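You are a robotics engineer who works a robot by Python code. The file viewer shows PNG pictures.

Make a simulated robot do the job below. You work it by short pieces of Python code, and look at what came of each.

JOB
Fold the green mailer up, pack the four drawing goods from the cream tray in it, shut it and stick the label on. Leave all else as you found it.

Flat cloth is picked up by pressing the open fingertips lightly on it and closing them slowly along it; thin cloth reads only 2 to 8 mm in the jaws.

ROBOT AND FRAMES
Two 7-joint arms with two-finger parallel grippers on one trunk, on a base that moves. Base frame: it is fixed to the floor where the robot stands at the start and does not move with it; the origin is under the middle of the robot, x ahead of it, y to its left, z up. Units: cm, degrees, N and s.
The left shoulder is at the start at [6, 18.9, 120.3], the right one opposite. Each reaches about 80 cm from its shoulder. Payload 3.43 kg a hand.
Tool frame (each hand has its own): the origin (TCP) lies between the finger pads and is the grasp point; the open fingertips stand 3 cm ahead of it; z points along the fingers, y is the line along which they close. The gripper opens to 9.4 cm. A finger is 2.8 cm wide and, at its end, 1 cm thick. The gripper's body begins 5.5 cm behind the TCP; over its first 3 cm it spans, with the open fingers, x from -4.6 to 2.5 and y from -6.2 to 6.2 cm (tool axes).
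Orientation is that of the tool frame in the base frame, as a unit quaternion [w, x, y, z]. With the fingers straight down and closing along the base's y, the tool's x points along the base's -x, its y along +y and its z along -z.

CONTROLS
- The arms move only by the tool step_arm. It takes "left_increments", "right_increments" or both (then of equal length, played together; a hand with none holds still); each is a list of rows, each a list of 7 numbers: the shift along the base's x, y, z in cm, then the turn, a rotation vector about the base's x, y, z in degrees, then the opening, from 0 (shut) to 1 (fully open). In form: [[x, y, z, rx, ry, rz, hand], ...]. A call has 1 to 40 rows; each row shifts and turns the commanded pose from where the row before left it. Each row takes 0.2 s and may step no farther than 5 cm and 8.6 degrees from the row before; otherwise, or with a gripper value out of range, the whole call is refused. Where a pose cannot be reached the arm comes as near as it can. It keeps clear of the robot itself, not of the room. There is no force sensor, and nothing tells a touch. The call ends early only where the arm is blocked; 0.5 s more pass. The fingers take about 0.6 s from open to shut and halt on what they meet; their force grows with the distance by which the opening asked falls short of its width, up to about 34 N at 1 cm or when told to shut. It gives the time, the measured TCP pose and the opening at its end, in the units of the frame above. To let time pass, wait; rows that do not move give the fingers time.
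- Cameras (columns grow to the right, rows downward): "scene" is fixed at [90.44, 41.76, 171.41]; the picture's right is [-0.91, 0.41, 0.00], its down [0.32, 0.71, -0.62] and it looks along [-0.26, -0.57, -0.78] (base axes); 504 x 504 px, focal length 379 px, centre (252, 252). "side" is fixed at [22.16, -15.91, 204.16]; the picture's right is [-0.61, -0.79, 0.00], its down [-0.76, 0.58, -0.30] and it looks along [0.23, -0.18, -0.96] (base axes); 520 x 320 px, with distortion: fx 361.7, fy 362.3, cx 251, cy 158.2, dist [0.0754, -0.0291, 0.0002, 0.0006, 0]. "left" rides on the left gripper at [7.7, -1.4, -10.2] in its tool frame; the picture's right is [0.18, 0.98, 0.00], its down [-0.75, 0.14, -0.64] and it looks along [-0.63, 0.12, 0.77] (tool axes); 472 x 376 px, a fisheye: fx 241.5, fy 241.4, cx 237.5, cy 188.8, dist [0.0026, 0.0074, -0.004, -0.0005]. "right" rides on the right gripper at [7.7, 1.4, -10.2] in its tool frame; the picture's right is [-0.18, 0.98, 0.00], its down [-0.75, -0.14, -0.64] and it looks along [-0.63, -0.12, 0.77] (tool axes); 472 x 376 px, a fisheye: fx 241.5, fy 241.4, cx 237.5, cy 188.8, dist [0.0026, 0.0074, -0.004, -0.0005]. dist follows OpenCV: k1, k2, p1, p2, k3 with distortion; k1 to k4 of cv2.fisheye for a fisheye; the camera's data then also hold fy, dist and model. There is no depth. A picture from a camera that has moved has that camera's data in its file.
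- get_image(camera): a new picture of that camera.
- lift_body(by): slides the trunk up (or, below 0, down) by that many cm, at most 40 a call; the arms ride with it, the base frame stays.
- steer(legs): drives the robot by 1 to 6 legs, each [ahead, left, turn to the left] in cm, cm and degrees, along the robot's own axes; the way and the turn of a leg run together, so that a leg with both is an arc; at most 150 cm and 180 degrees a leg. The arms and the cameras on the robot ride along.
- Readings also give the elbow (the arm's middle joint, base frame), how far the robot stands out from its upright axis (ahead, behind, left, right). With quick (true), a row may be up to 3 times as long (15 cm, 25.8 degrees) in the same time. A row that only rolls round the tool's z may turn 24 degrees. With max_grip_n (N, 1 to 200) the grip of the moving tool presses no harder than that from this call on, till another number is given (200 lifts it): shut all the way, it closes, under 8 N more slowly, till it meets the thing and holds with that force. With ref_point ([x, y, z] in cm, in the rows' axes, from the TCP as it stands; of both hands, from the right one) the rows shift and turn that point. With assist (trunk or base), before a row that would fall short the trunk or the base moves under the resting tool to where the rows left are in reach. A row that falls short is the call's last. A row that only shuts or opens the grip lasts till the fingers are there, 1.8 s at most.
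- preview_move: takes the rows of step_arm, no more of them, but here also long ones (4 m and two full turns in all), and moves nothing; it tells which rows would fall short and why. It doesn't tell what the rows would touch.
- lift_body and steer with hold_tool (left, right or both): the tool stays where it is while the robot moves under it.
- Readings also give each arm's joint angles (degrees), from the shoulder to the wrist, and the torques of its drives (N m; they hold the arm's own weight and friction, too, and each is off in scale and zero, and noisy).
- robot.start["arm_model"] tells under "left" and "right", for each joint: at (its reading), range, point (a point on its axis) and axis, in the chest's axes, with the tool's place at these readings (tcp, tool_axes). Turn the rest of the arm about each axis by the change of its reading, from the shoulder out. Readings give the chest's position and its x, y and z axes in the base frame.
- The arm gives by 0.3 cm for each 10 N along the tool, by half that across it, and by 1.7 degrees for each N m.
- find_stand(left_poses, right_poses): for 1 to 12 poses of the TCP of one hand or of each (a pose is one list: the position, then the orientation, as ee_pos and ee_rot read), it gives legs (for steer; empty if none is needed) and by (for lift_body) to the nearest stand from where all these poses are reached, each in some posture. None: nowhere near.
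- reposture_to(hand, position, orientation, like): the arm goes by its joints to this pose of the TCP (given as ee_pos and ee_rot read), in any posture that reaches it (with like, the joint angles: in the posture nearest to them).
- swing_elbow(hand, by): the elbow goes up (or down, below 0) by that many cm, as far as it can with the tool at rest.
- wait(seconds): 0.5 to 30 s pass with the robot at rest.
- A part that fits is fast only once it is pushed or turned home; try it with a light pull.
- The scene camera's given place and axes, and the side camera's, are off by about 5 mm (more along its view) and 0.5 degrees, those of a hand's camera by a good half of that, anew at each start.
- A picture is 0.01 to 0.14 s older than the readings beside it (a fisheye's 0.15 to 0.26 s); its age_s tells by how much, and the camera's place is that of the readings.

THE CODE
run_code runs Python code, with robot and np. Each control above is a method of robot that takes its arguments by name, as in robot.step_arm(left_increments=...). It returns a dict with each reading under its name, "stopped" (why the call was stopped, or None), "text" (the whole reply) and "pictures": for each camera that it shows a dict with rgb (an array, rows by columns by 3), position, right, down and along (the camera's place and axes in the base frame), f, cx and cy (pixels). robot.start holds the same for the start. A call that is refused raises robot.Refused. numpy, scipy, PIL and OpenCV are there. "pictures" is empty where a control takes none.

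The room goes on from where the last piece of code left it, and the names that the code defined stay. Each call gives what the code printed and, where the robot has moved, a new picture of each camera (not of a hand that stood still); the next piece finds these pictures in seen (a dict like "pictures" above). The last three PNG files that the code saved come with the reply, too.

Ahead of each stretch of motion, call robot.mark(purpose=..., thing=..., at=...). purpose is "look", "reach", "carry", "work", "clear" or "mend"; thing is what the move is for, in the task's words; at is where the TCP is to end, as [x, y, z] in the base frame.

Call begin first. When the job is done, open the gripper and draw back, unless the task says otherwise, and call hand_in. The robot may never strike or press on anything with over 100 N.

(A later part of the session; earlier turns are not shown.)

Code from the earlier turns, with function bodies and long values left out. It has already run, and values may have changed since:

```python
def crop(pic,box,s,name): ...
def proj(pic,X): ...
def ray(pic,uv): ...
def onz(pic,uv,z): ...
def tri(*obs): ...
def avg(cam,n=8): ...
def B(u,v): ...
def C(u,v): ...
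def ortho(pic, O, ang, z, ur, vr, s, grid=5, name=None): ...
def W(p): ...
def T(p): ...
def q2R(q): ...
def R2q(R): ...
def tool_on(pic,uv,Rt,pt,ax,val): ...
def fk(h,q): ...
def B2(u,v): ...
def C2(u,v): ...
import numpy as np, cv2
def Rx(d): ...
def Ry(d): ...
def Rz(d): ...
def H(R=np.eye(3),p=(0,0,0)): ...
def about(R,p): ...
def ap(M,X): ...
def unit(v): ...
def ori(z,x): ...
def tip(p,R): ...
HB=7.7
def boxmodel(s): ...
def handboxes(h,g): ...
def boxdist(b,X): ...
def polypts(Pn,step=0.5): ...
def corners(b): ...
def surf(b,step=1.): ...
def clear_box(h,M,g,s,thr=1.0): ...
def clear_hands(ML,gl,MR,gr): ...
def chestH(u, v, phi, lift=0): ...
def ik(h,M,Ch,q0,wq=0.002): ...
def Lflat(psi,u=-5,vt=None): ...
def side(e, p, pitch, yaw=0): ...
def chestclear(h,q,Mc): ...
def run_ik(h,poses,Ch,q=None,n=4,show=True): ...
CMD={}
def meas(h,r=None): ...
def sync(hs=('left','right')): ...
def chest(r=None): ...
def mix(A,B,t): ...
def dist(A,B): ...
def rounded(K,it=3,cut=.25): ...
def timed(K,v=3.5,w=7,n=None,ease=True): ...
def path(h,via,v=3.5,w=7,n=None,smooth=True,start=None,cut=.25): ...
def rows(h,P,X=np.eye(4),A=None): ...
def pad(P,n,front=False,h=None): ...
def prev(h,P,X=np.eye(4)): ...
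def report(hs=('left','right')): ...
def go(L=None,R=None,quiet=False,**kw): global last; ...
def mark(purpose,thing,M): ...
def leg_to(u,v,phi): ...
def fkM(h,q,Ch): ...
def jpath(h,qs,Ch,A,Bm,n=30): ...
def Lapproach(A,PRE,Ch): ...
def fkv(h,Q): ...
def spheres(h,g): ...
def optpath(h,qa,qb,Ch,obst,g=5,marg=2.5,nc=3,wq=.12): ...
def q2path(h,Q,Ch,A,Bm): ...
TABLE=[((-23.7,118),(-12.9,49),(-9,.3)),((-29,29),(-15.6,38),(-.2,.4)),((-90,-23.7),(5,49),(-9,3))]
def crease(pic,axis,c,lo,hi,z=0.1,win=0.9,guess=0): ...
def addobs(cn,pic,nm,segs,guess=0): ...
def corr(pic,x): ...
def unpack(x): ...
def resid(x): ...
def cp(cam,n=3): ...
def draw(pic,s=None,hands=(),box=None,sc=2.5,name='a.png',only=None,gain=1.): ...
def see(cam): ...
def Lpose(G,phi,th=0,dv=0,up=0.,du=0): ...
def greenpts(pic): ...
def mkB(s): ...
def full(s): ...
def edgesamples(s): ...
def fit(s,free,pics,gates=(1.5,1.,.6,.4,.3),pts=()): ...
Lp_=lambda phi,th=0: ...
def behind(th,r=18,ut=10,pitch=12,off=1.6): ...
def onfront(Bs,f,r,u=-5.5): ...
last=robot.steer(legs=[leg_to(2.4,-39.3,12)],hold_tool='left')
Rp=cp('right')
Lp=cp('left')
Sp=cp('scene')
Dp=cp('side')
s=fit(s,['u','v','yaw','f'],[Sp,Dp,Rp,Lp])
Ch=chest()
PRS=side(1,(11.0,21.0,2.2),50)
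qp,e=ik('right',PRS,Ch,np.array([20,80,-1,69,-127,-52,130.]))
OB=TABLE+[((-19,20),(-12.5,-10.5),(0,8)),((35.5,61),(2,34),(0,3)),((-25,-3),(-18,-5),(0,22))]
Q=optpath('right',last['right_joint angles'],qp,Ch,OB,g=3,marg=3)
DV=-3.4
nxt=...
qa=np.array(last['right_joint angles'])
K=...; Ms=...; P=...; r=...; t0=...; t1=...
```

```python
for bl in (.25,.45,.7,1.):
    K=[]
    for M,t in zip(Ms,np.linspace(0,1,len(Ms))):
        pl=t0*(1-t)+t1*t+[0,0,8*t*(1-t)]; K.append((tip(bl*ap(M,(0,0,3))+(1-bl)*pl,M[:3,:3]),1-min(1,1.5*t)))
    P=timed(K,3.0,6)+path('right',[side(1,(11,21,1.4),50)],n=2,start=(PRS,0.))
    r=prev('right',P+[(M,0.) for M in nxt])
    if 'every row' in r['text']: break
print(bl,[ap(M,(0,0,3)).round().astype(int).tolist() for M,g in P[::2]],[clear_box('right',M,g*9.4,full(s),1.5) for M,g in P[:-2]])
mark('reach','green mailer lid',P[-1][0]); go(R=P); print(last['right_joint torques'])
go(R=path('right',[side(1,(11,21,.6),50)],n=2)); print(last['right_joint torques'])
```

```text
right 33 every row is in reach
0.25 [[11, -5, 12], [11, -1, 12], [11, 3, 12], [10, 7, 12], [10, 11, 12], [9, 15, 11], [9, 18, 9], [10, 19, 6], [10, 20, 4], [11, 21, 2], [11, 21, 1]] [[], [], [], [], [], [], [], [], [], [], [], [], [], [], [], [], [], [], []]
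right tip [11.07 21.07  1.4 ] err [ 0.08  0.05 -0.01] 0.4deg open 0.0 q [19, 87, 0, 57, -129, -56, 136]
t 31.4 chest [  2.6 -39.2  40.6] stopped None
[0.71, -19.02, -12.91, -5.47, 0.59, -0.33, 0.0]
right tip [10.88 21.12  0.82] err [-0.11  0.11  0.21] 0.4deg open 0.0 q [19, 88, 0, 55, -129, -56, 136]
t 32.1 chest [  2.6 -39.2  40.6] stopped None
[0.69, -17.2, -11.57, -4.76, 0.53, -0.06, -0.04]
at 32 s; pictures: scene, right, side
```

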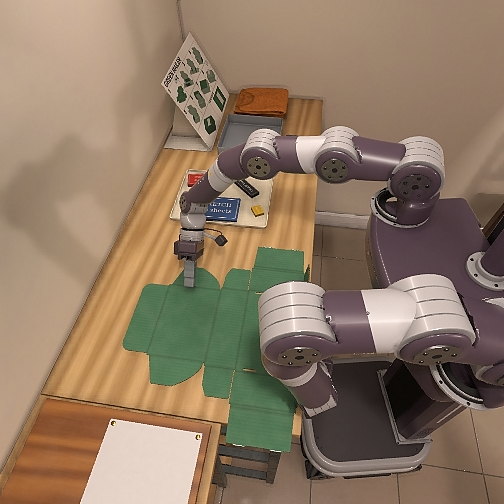

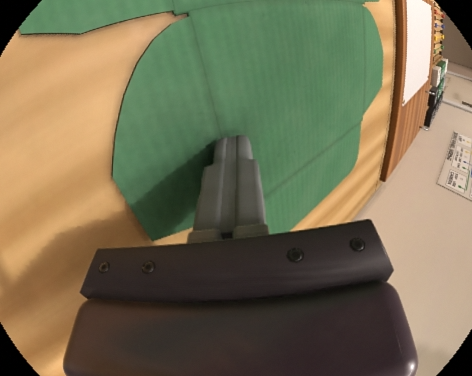

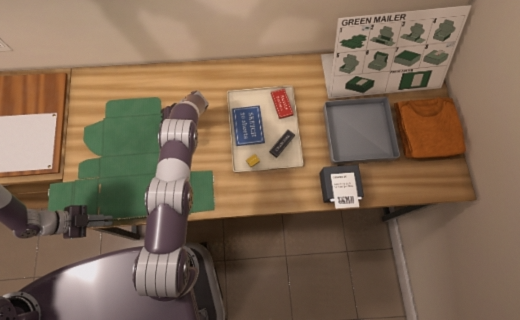

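```python
def Ltilt(phi,th,dv=-3.7,up=.08): 
    Bm=H(p=(.5,dv,up))@about(Rx(-th),(0,HB,.1)); return onfront(Bm,phi-th,4.5)
phi_of=lambda th:np.interp(th,[0,15,35,105],[85,98,105,110])
dv_of=lambda th:np.interp(th,[0,30,70],[-3.7,-3.6,-3.4])
ths=np.linspace(3,105,35)
for th in (50,80,95,105):
    st_={**s,'pitch':th,'b':th,'f':phi_of(th)-th}; M=Ltilt(phi_of(th),th,dv_of(th))
    print(th,clear_box('right',meas('right'),0,full(st_),2.5),clear_hands(M,.7,meas('right'),0))
r=prev('left',[(Ltilt(phi_of(t),t,dv_of(t)),0.) for t in ths])
go(R=path('right',[side(1,(11,21,.35),50)],n=1)); print(last['right_joint torques'])
P=path('left',[Ltilt(phi_of(t),t,dv_of(t)) for t in ths if t<=51],v=1.6,w=4,smooth=False)
mark('work','green mailer back wall',P[-1][0]); go(L=P); report(('right',))
Rp=cp('right'); Lp=cp('left'); Sp=cp('scene'); Dp=cp('side')
s2={**s,'pitch':51,'b':51,'f':phi_of(51)-51}
draw(Sp,full(s2),name='a.png',box=(100,200,340,470),sc=4); draw(Rp,full(s2),name='b.png',sc=2)
```

```text
50 [('f+', 'lid', 1.0), ('f-', 'lid', 0.4), ('f+', 'wR', 1.2), ('f-', 'wR', 0.4), ('F-', 'wR', 2.4), ('f+', 'table', 0.8), ('f-', 'table', 0.2), ('F-', 'table', 2.2)] 24.4
80 [('f+', 'lid', 1.0), ('f-', 'lid', 0.4), ('f+', 'wR', 1.2), ('f-', 'wR', 0.4), ('F-', 'wR', 2.4), ('f+', 'table', 0.8), ('f-', 'table', 0.2), ('F-', 'table', 2.2)] 22.2
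95 [('f+', 'lid', 1.0), ('f-', 'lid', 0.4), ('f+', 'wR', 1.2), ('f-', 'wR', 0.4), ('F-', 'wR', 2.4), ('f+', 'table', 0.8), ('f-', 'table', 0.2), ('F-', 'table', 2.2)] 20.5
105 [('f+', 'lid', 1.0), ('f-', 'lid', 0.4), ('cam', 'efR', 1.5), ('f+', 'wR', 1.2), ('f-', 'wR', 0.4), ('F-', 'wR', 2.4), ('cam', 'oR', 2.0), ('cam', 'rR', 2.1), ('cam', 'iR', 2.1), ('f+', 'table', 0.8), ('f-', 'table', 0.2), ('F-', 'table', 2.2)] 19.1
left 35 every row is in reach
right tip [10.82 21.03  0.69] err [-0.17  0.03  0.32] 0.5deg open 0.0 q [19, 88, -1, 55, -129, -56, 136]
t 32.4 chest [  2.6 -39.4  40.7] stopped None
[0.63, -14.52, -9.71, -4.1, 0.15, 0.41, -0.09]
left tip [-5.05 -4.51 16.39] err [-0.03 -0.25  0.06] 1.0deg open 0.7 q [-5, 55, -6, 115, -125, -55, 42]
t 35.1 chest [  2.4 -39.3  40.6] stopped None
right tip [10.88 21.28  0.82] err [-0.12  0.26  0.47] 0.5deg open 0.0 q [19, 89, -1, 54, -129, -56, 136]
t 35.1 chest [  2.4 -39.3  40.6] stopped None
at 35 s; pictures: scene, left, side, a.png, b.png
```

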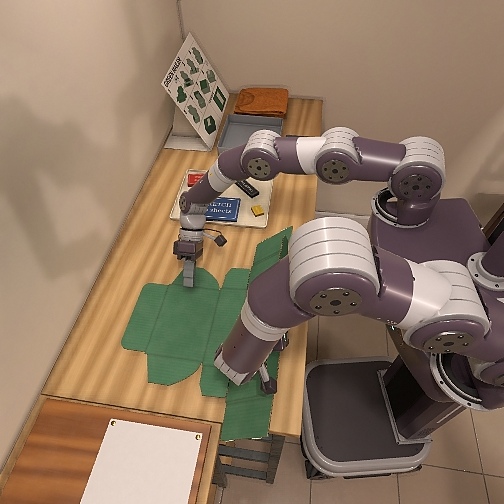

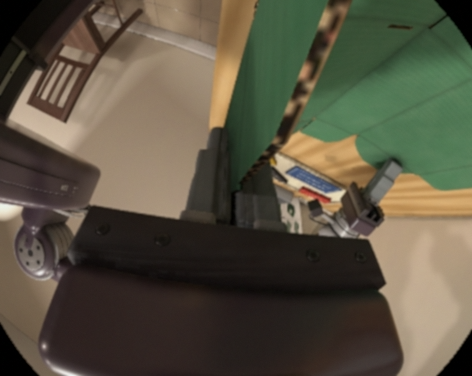

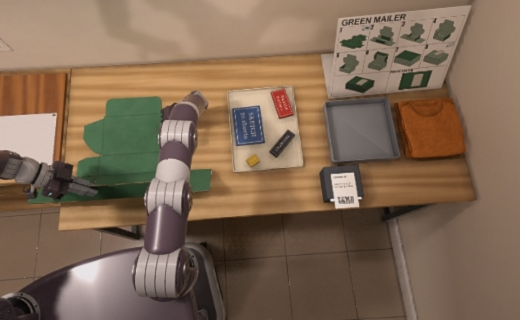

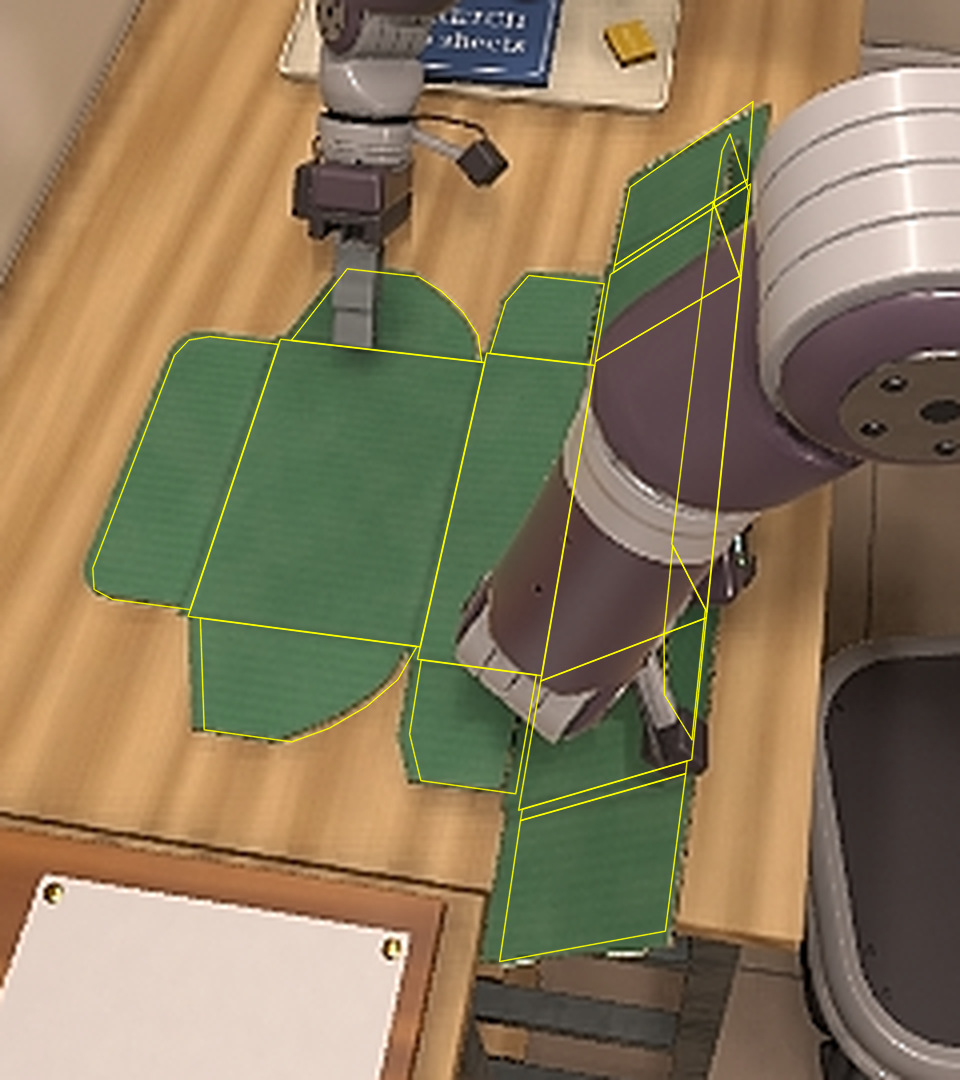

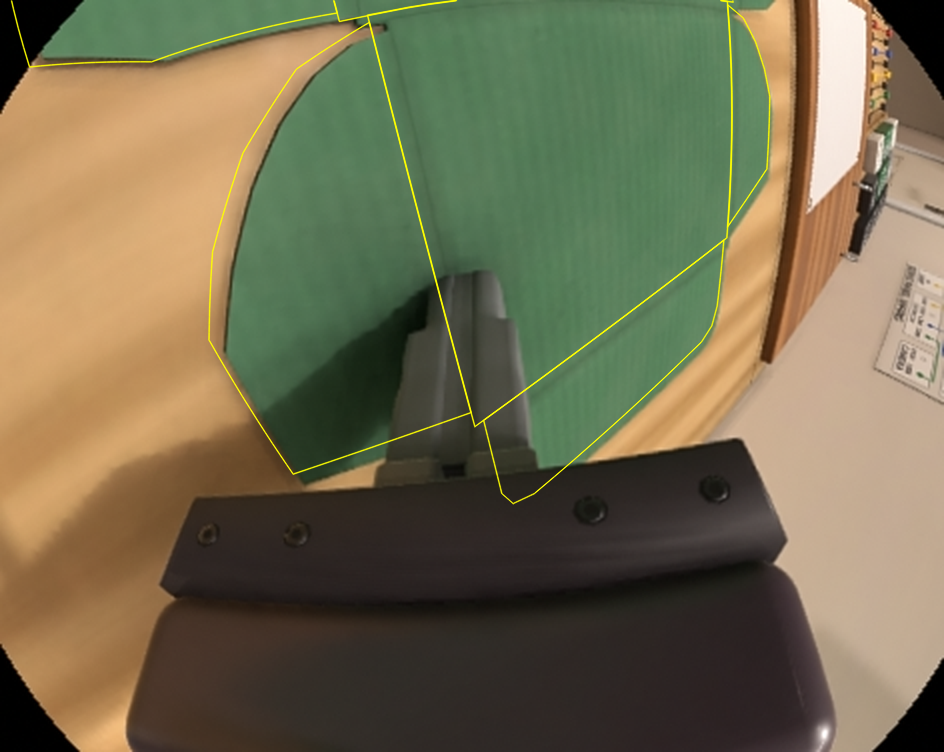

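```python
up_of=lambda th:np.interp(th,[51,70],[.15,.3])
P=path('left',[Ltilt(phi_of(t),t,-3.55,up_of(t)) for t in ths if t>52],v=1.8,w=4,smooth=False)
mark('work','green mailer back wall',P[-1][0]); go(L=P); report(('right',))
Rp=cp('right'); Lp=cp('left'); Sp=cp('scene'); Dp=cp('side')
s2={**s,'u':.6,'pitch':105,'b':105,'f':5}
draw(Sp,full(s2),name='a.png',box=(100,180,340,470),sc=3.5); draw(Dp,full(s2),name='b.png',box=(20,80,260,250),sc=4)
```

```text
left tip [-4.95  9.43 19.37] err [ 0.07 -0.09  0.03] 0.8deg open 0.69 q [-7, 73, -15, 74, -136, -77, 72]
t 37.6 chest [  2.5 -39.3  40.6] stopped None
right tip [10.9  21.28  0.82] err [-0.1   0.26  0.47] 0.4deg open 0.0 q [19, 88, -1, 55, -129, -56, 136]
t 37.6 chest [  2.5 -39.3  40.6] stopped None
at 38 s; pictures: scene, left, side, a.png, b.png
```

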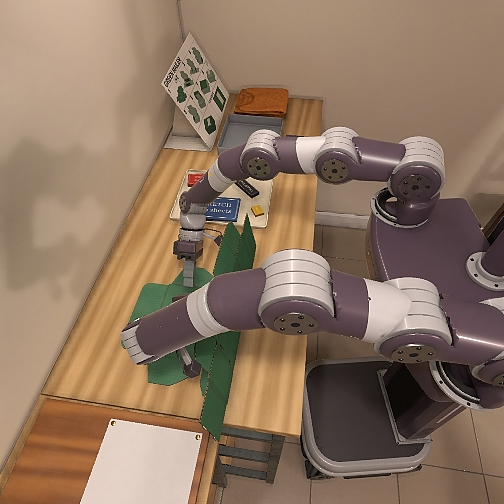

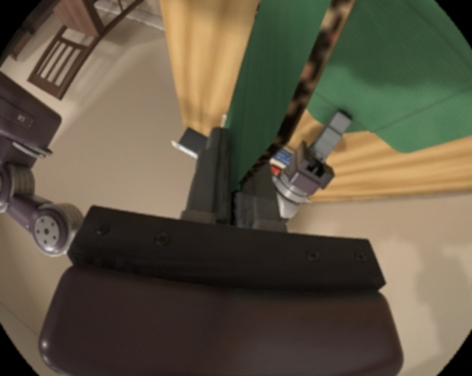

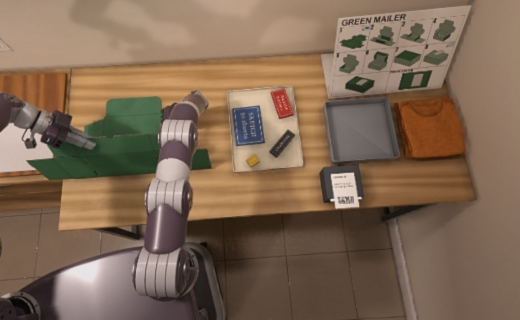

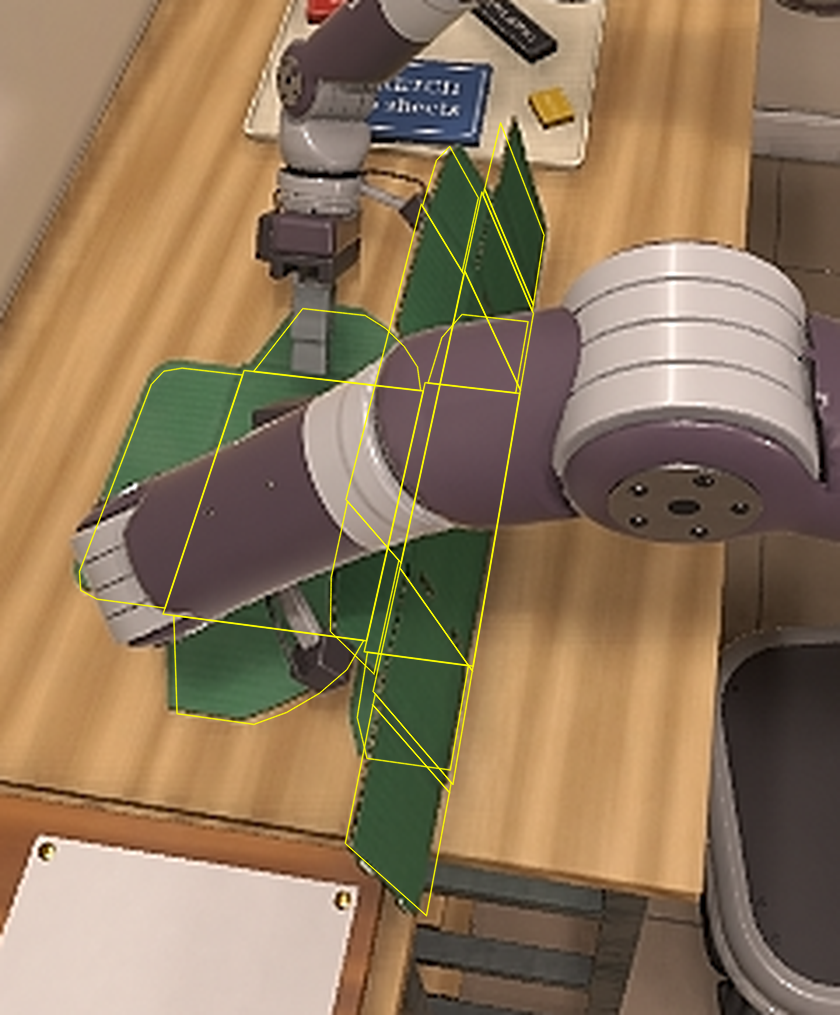

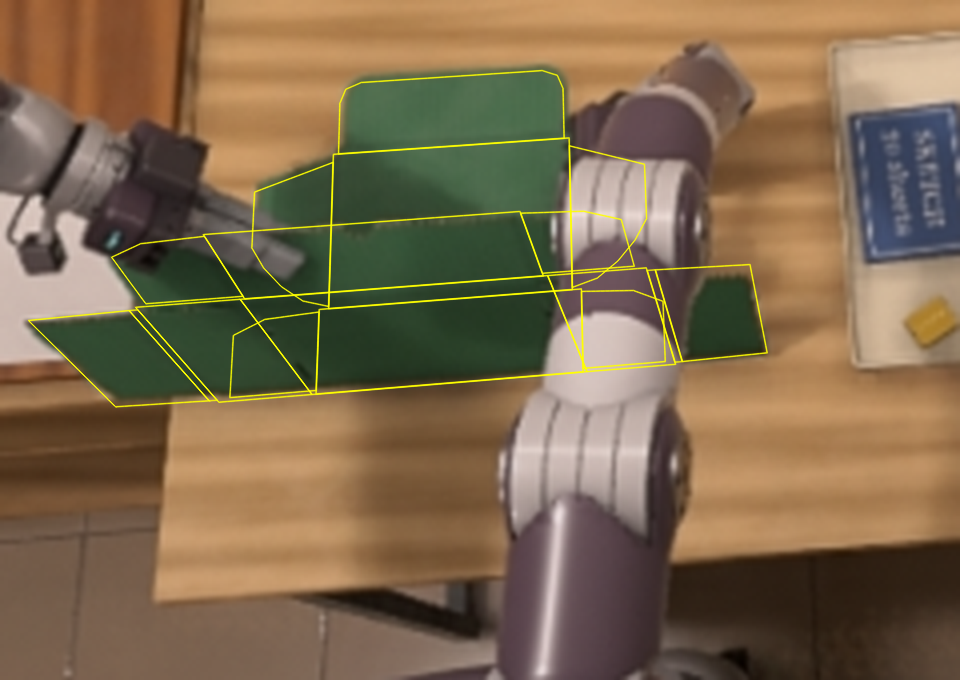

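```python
phi_dn=lambda th:np.interp(th,[0,30,105],[82,100,110])
up_dn=lambda th:np.interp(th,[0,20,70],[.05,.2,.3])
Pl=path('left',[Ltilt(phi_dn(t),t,-3.6,up_dn(t)) for t in np.linspace(102,0,35)],v=1.7,w=4,smooth=False)
Pr=path('right',[side(1,(13,21,3.5),50),side(1,(22,20,6),40),side(1,(22.5,19,8),25)],v=3,w=7)
print(len(Pl),len(Pr))
Pr=pad(Pr,len(Pr)+4,True,'right')
a_=prev('left',Pl); b_=prev('right',Pr)
for i in range(3,len(Pr)):
    th=np.interp(ap(Pl[i][0],(0,0,3))[1],[ap(Ltilt(phi_dn(t),t,-3.6),(0,0,3))[1] for t in range(0,106,5)],range(0,106,5))
    print(round(th),clear_box('right',Pr[i][0],0,full({**s,'pitch':th,'b':max(th,60),'f':phi_dn(th)-th}),1.0))
```

```text
19 8
left 19 every row is in reach
right 12 every row is in reach
85 [('f+', 'lid', 0.6), ('f-', 'lid', 0.1), ('f+', 'wR', 0.8), ('f-', 'wR', -0.1), ('f+', 'table', 0.4), ('f-', 'table', -0.3)]
79 [('f-', 'table', 0.8)]
73 []
67 []
61 []
55 []
49 []
43 []
37 []
at 38 s; pictures: scene, side
```

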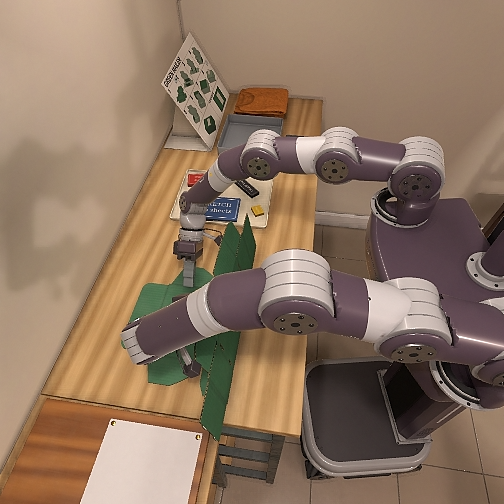

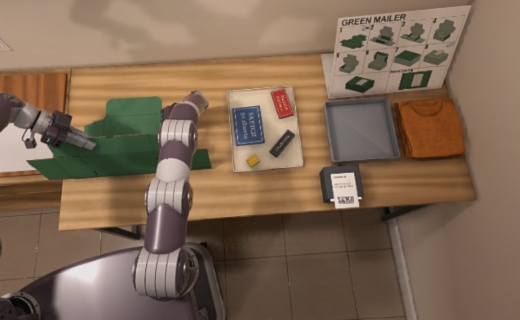

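```python
Pr=pad(Pr,len(Pr)+1,True,'right')
mark('work','green mailer back wall',Pl[-1][0]); go(L=Pl,R=Pr)
def looks():
    global Rp,Lp,Sp,Dp
    Rp=cp('right'); Lp=cp('left'); Sp=cp('scene'); Dp=cp('side'); return [Sp,Dp,Rp,Lp]
pics=looks()
s=dict(s,u=.6,v=-3.4,f=80,b=50,pitch=0,roll=0)
draw(Sp,full(s),name='a.png',box=(100,180,340,470),sc=3.5); draw(Dp,full(s),name='b.png',box=(20,80,260,250),sc=4)
```

```text
left tip [ -4.99 -11.73   4.74] err [0.02 0.1  0.14] 0.8deg open 0.67 q [-1, 58, 25, 118, -73, -48, -40]
right tip [22.49 19.01  8.09] err [-0.02 -0.01  0.09] 0.3deg open 0.0 q [38, 102, -7, 36, -125, -92, 134]
t 41.8 chest [  2.7 -39.2  40.7] stopped None
at 42 s; pictures: scene, right, left, side, a.png, b.png
```

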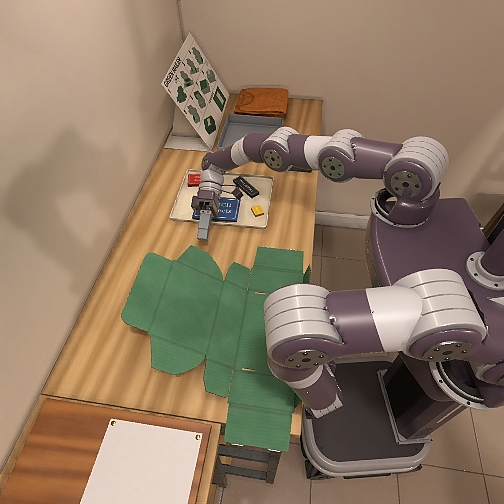

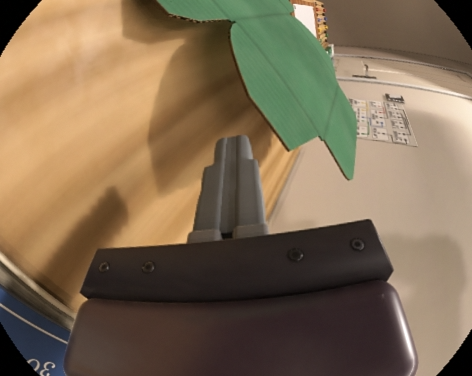

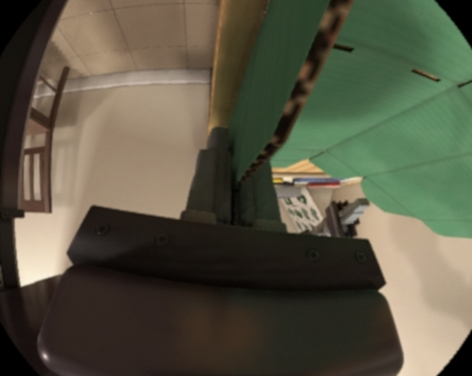

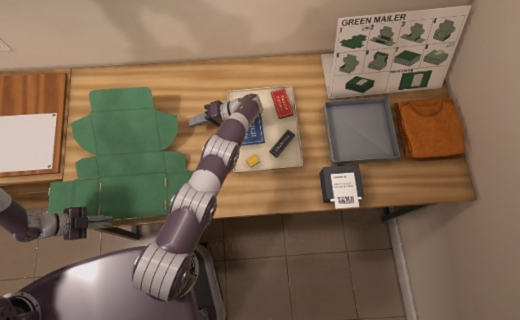

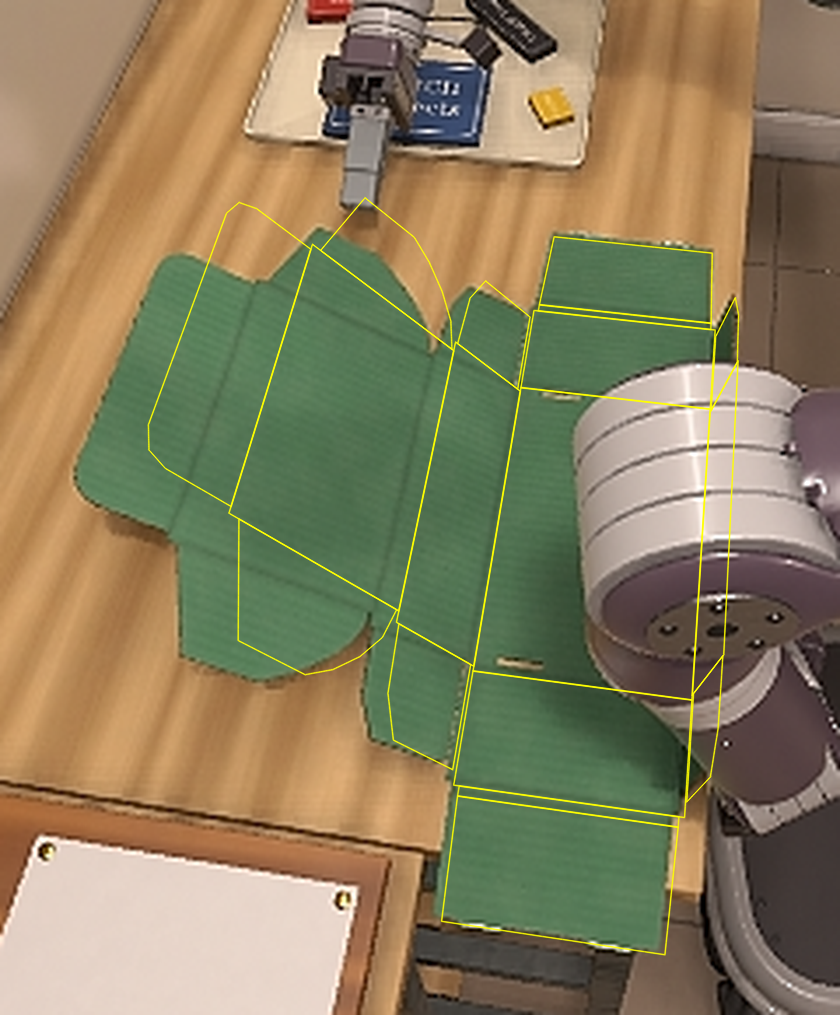

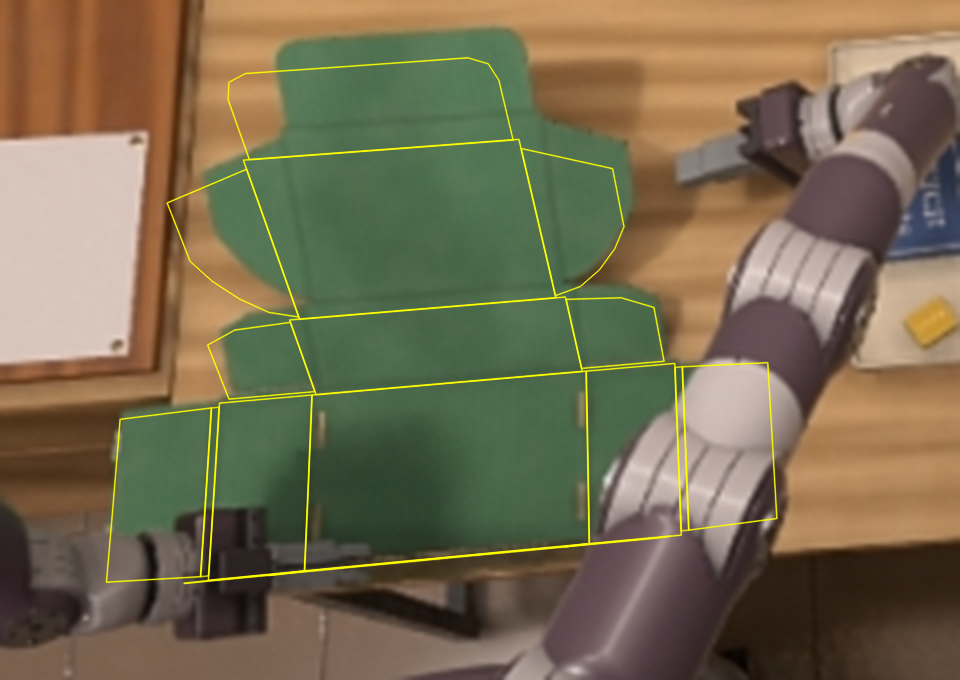

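```python
s=fit(dict(s,b=38,l=-8,yaw=-1,v=-3.2),['u','v','yaw','f','b','l','t','pitch','roll'],pics,gates=(2,1.5,1,.6,.4,.3))
draw(Sp,full(s),name='a.png',box=(100,220,340,470),sc=3.5); draw(Rp,full(s),name='b.png',box=(100,0,400,220),sc=3)
```

```text
{'u': 0.86, 'v': -3.27, 'yaw': -0.07, 'f': 86.09, 'b': 29.18, 'l': -0.55, 't': -0.49, 'pitch': -2.29, 'roll': 0.12} n [(647, 764), (377, 671), (356, 358), (695, 926)] med 0.76
at 42 s; pictures: a.png, b.png
```

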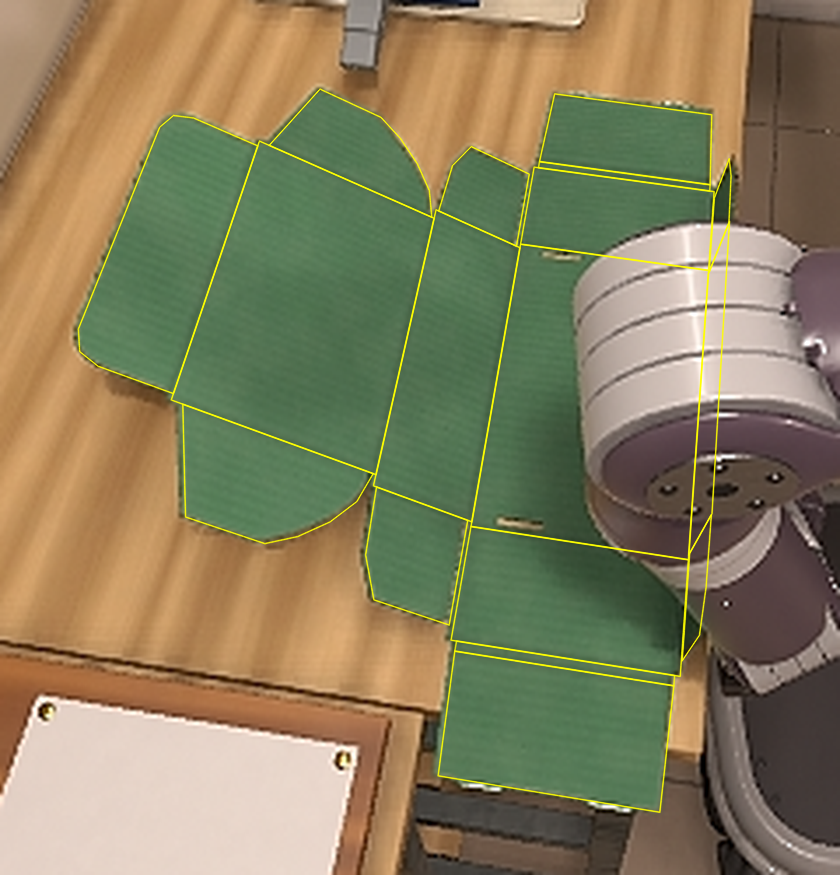

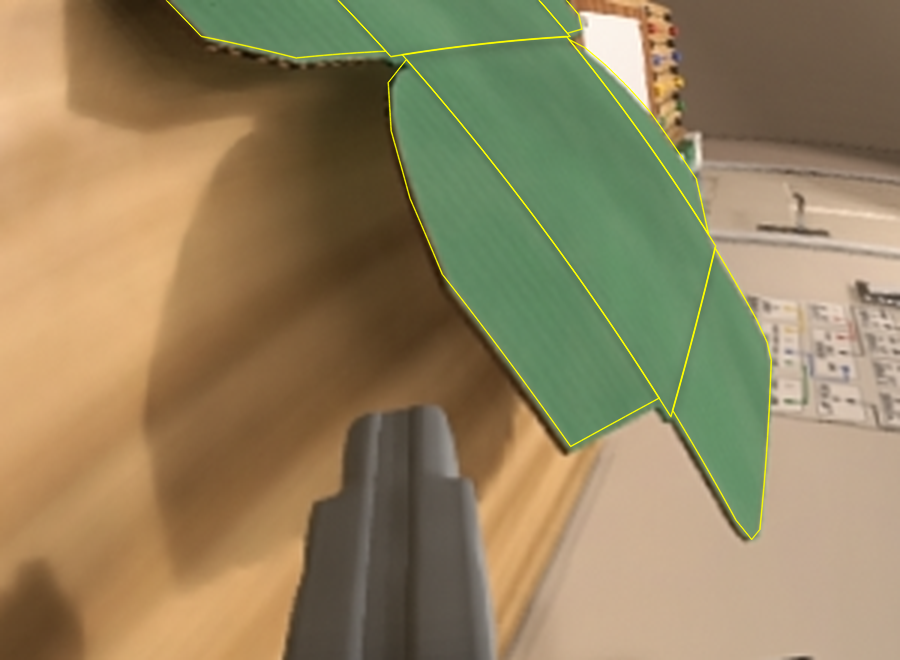

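```python
s.update(pitch=0,roll=0,b=31.5,f=83,u=.8,v=-3.4,yaw=0)
def behind(th,r,ut,pitch,off=1.5,s_=None):
    s_=s_ or s; t=np.radians(th); return mkB(s_)@side(1,(ut,HB+r*np.cos(t)+off*np.sin(t),r*np.sin(t)-off*np.cos(t)),pitch)
under=side(1,(14.5,19.3,4.6),22)
print(clear_box('right',under,0,full(s),1.5),clear_box('right',side(1,(19,19.3,5),22),0,full(s),1.5))
via=[side(1,(20,19.3,5),22),under,behind(36,15.5,11,14,1.9),behind(48,15,9.3,10),behind(62,14,9.3,10),behind(76,13,9.3,10),behind(90,12,9.3,10)]
P=path('right',via,v=2,w=6)
for M,g in P[::2]:
    p=ap(np.linalg.inv(mkB(s))@M,(0,0,3)); th=np.degrees(np.arctan2(p[2],p[1]-HB)+np.arcsin(1.5/np.hypot(p[2],p[1]-HB)))
    print(p.round(1),round(th),clear_box('right',M,0,full({**s,'b':max(th,31.5)}),.5))
r=prev('right',P)
```

```text
[('F+', 'wR', 0.6)] []
[21.1 22.5  7.2] 31 []
[18.1 22.7  5. ] 24 []
[14.4 22.6  4.8] 23 []
[11.4 21.4  7.1] 33 [('f+', 'lid', 0.5), ('f+', 'wR', -0.4), ('f-', 'wR', 0.0), ('F+', 'wR', -0.7), ('F-', 'wR', -0.5)]
[ 9.6 19.   9.7] 46 [('f+', 'lid', -0.3), ('f-', 'lid', 0.3), ('f+', 'wR', -0.4), ('f-', 'wR', 0.1), ('F+', 'wR', -0.7), ('F-', 'wR', -0.4), ('body', 'wR', -0.0), ('motor', 'wR', 0.4)]
[ 9.3 15.7 11.5] 61 [('f+', 'lid', -0.3), ('f-', 'lid', 0.1), ('f+', 'wR', -0.3), ('f-', 'wR', 0.0), ('F+', 'wR', -0.7), ('F-', 'wR', -0.3), ('body', 'wR', -0.5)]
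[ 9.3 12.  12.2] 77 [('f+', 'lid', -0.1), ('f-', 'lid', 0.1), ('f+', 'wR', -0.2), ('f-', 'wR', -0.0), ('F+', 'wR', -0.5), ('F-', 'wR', -0.2), ('body', 'wR', -0.8)]
[ 9.3  9.1 12. ] 90 [('f+', 'lid', 0.0), ('f-', 'lid', 0.1), ('f+', 'wR', 0.0), ('f-', 'wR', 0.1), ('F+', 'wR', 0.0), ('F-', 'wR', 0.0), ('body', 'wR', -0.8)]
right 15 every row is in reach
at 42 s; pictures: scene, side
```

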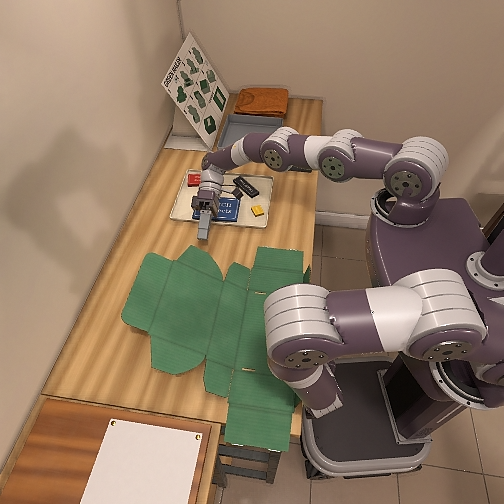

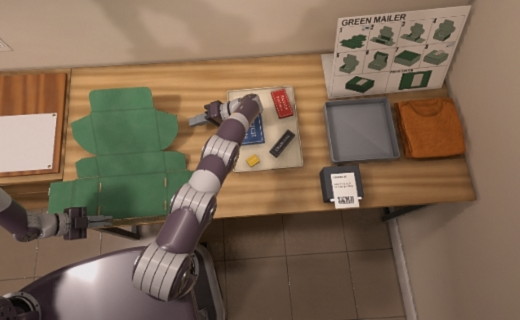

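```python
via=[side(1,(20,19.3,5),22),under,behind(37,15.5,11.8,13,1.9),behind(48,15,10.4,8),behind(62,14,10.2,6),behind(76,13,10.2,6),behind(90,12,10.2,6),behind(100,11.5,10.2,6)]
P=path('right',via,v=2,w=6); r=prev('right',P)
if 'every row' in r['text']:
    mark('work','green mailer back wall',P[-1][0]); go(R=P); report(('left',))
    pics=looks()
    s=fit(dict(s,b=100),['u','v','yaw','f','b','l','pitch','wR'],pics,gates=(2,1.5,1,.6,.4,.3))
    draw(Sp,full(s),name='a.png',box=(150,200,360,470),sc=3.5); draw(Dp,full(s),name='b.png',box=(20,80,260,250),sc=4)
```

```text
right 15 every row is in reach
right tip [11.08  3.74 11.71] err [0.08 0.04 0.01] 0.3deg open 0.0 q [35, 72, 21, 83, -114, -86, 94]
t 45.2 chest [  2.6 -39.2  40.3] stopped None
left tip [ -5.05 -11.74   4.75] err [-0.04  0.1   0.15] 0.8deg open 0.67 q [-1, 57, 24, 118, -74, -48, -39]
t 45.2 chest [  2.6 -39.2  40.3] stopped None
{'u': 0.54, 'v': -3.56, 'yaw': -1.03, 'f': 78.65, 'b': 99.77, 'l': 1.27, 'pitch': 0.78, 'wR': 3.35} n [(503, 779), (142, 492), (1023, 1121), (704, 1039)] med 0.9
at 45 s; pictures: scene, right, side, a.png, b.png
```

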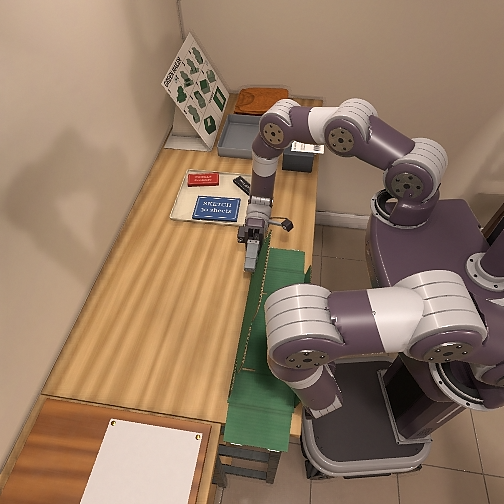

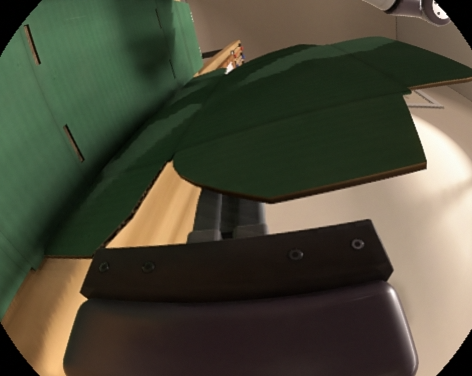

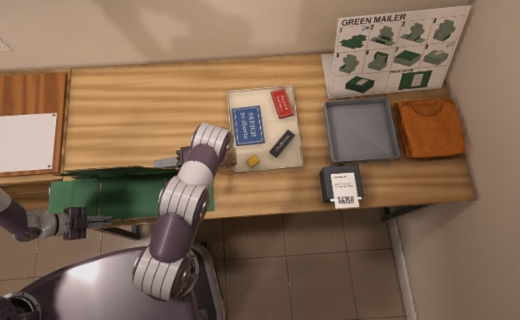

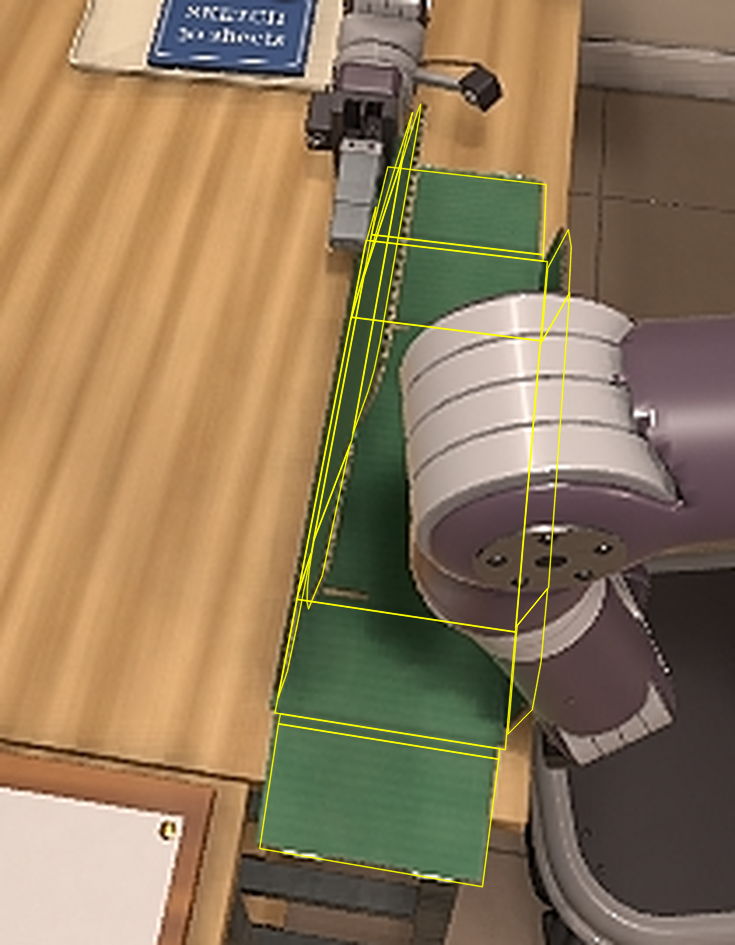

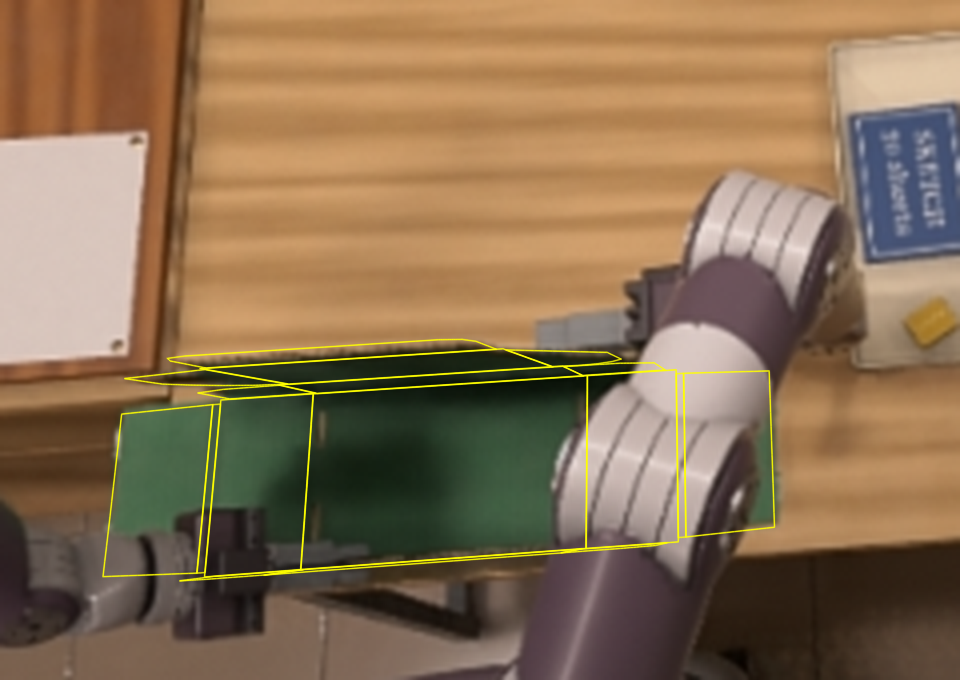

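```python
s.update(pitch=0,l=0,wR=0,u=.6,v=-3.5,yaw=-.6)
for phi in (82,70,60,52):
    M=Ltilt(phi,0,-3.6,.05)
    print(phi,[(th,min([d for k,n,d in clear_box('left',M,.7,full({**s,'b':th,'f':phi}),5) if n in('lid','wL','tuck')]+[5])) for th in (125,132,140,146,152)])
    prev('left',path('left',[M],n=4))
M=behind(141,11,10.2,8); print(clear_box('right',M,0,full({**s,'b':141,'f':60}),2))
prev('right',path('right',[behind(t,11,10.2,8) for t in (110,120,130,141)]));
```

```text
82 [(125, 0.1), (132, -1.5), (140, -2.5), (146, -2.1), (152, -0.9)]
left 4 every row is in reach
70 [(125, 2.8), (132, 0.3), (140, -2.1), (146, -2.0), (152, -1.0)]
left 4 every row is in reach
60 [(125, 5), (132, 2.6), (140, -0.3), (146, -1.6), (152, -1.0)]
left 4 every row is in reach
52 [(125, 5), (132, 4.4), (140, 1.2), (146, -0.6), (152, -1.0)]
left 4 every row is in reach
[('f+', 'lid', 0.6), ('f-', 'lid', -0.0), ('body', 'ebR', 0.8), ('f+', 'wR', 0.7), ('f-', 'wR', -0.1), ('F+', 'wR', 1.0), ('F-', 'wR', -0.1), ('body', 'wR', 1.4)]
right 4 every row is in reach
at 45 s; pictures: scene, side
```

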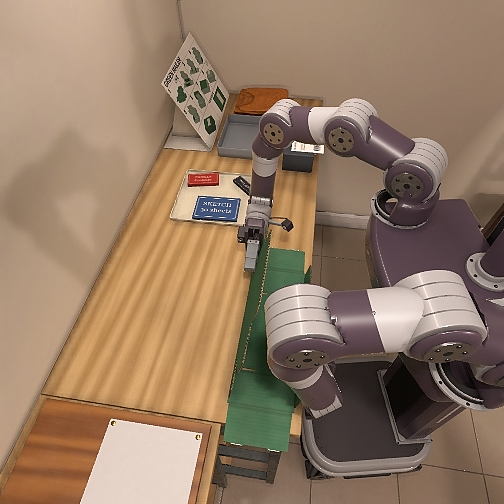

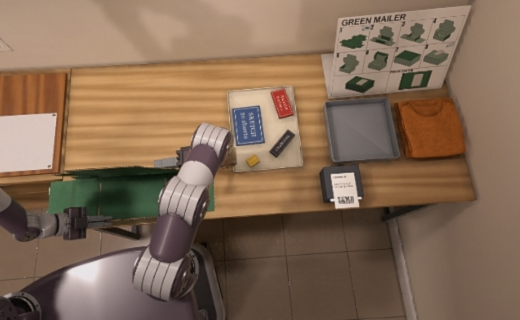

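```python
Pr=path('right',[behind(t,11.2,10.2,7) for t in (108,116,124,132,139)],v=1.2,smooth=False)
Pl=path('left',[Ltilt(f,0,-3.6,.05) for f in (75,65,55)],n=len(Pr)-2,smooth=False)
mark('work','green mailer back wall',Pr[-1][0]); go(L=Pl,R=Pr)
pics=looks(); s3=fit(dict(s,b=140,f=54),['u','v','yaw','f','b','l','pitch'],pics,gates=(2,1.5,1,.6,.4,.3))
draw(Sp,full(s3),name='a.png',box=(150,200,400,470),sc=3)
Pr=path('right',[behind(t,11.2,10.2,7) for t in (130,120,110,100,90,82)],v=1.8,smooth=False)
go(R=Pr)
pics=looks(); s=fit(dict(s3,b=84,pitch=0),['u','v','yaw','f','b','l','pitch'],pics,gates=(2,1.5,1,.6,.4,.3))
draw(Sp,full(s),name='b.png',box=(150,200,400,470),sc=3); draw(Rp,full(s),name='c.png',sc=2)
```

```text
left tip [ -4.84 -13.85   3.93] err [ 0.15 -0.04  0.1 ] 0.5deg open 0.67 q [6, 60, 43, 114, -59, -69, -85]
right tip [10.75 -3.38  8.56] err [-0.05  0.07 -0.05] 0.1deg open 0.0 q [40, 75, 23, 91, -117, -79, 82]
t 47.2 chest [  2.7 -39.3  40.3] stopped None
{'u': 0.95, 'v': -3.88, 'yaw': -1.26, 'f': 57.85, 'b': 135.45, 'l': 4.54, 'pitch': -1.31} n [(423, 529), (261, 466), (608, 932), (690, 927)] med 0.71
right tip [10.82  7.03 11.09] err [-0.09 -0.01  0.08] 0.3deg open 0.0 q [33, 77, 14, 79, -112, -86, 99]
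t 49.3 chest [  2.7 -39.2  40.3] stopped None
{'u': 0.79, 'v': -3.49, 'yaw': -0.31, 'f': 57.81, 'b': 83.3, 'l': -0.6, 'pitch': -1.62} n [(583, 739), (300, 650), (785, 951), (655, 735)] med 0.78
at 49 s; pictures: scene, right, left, side, a.png, b.png, c.png
```

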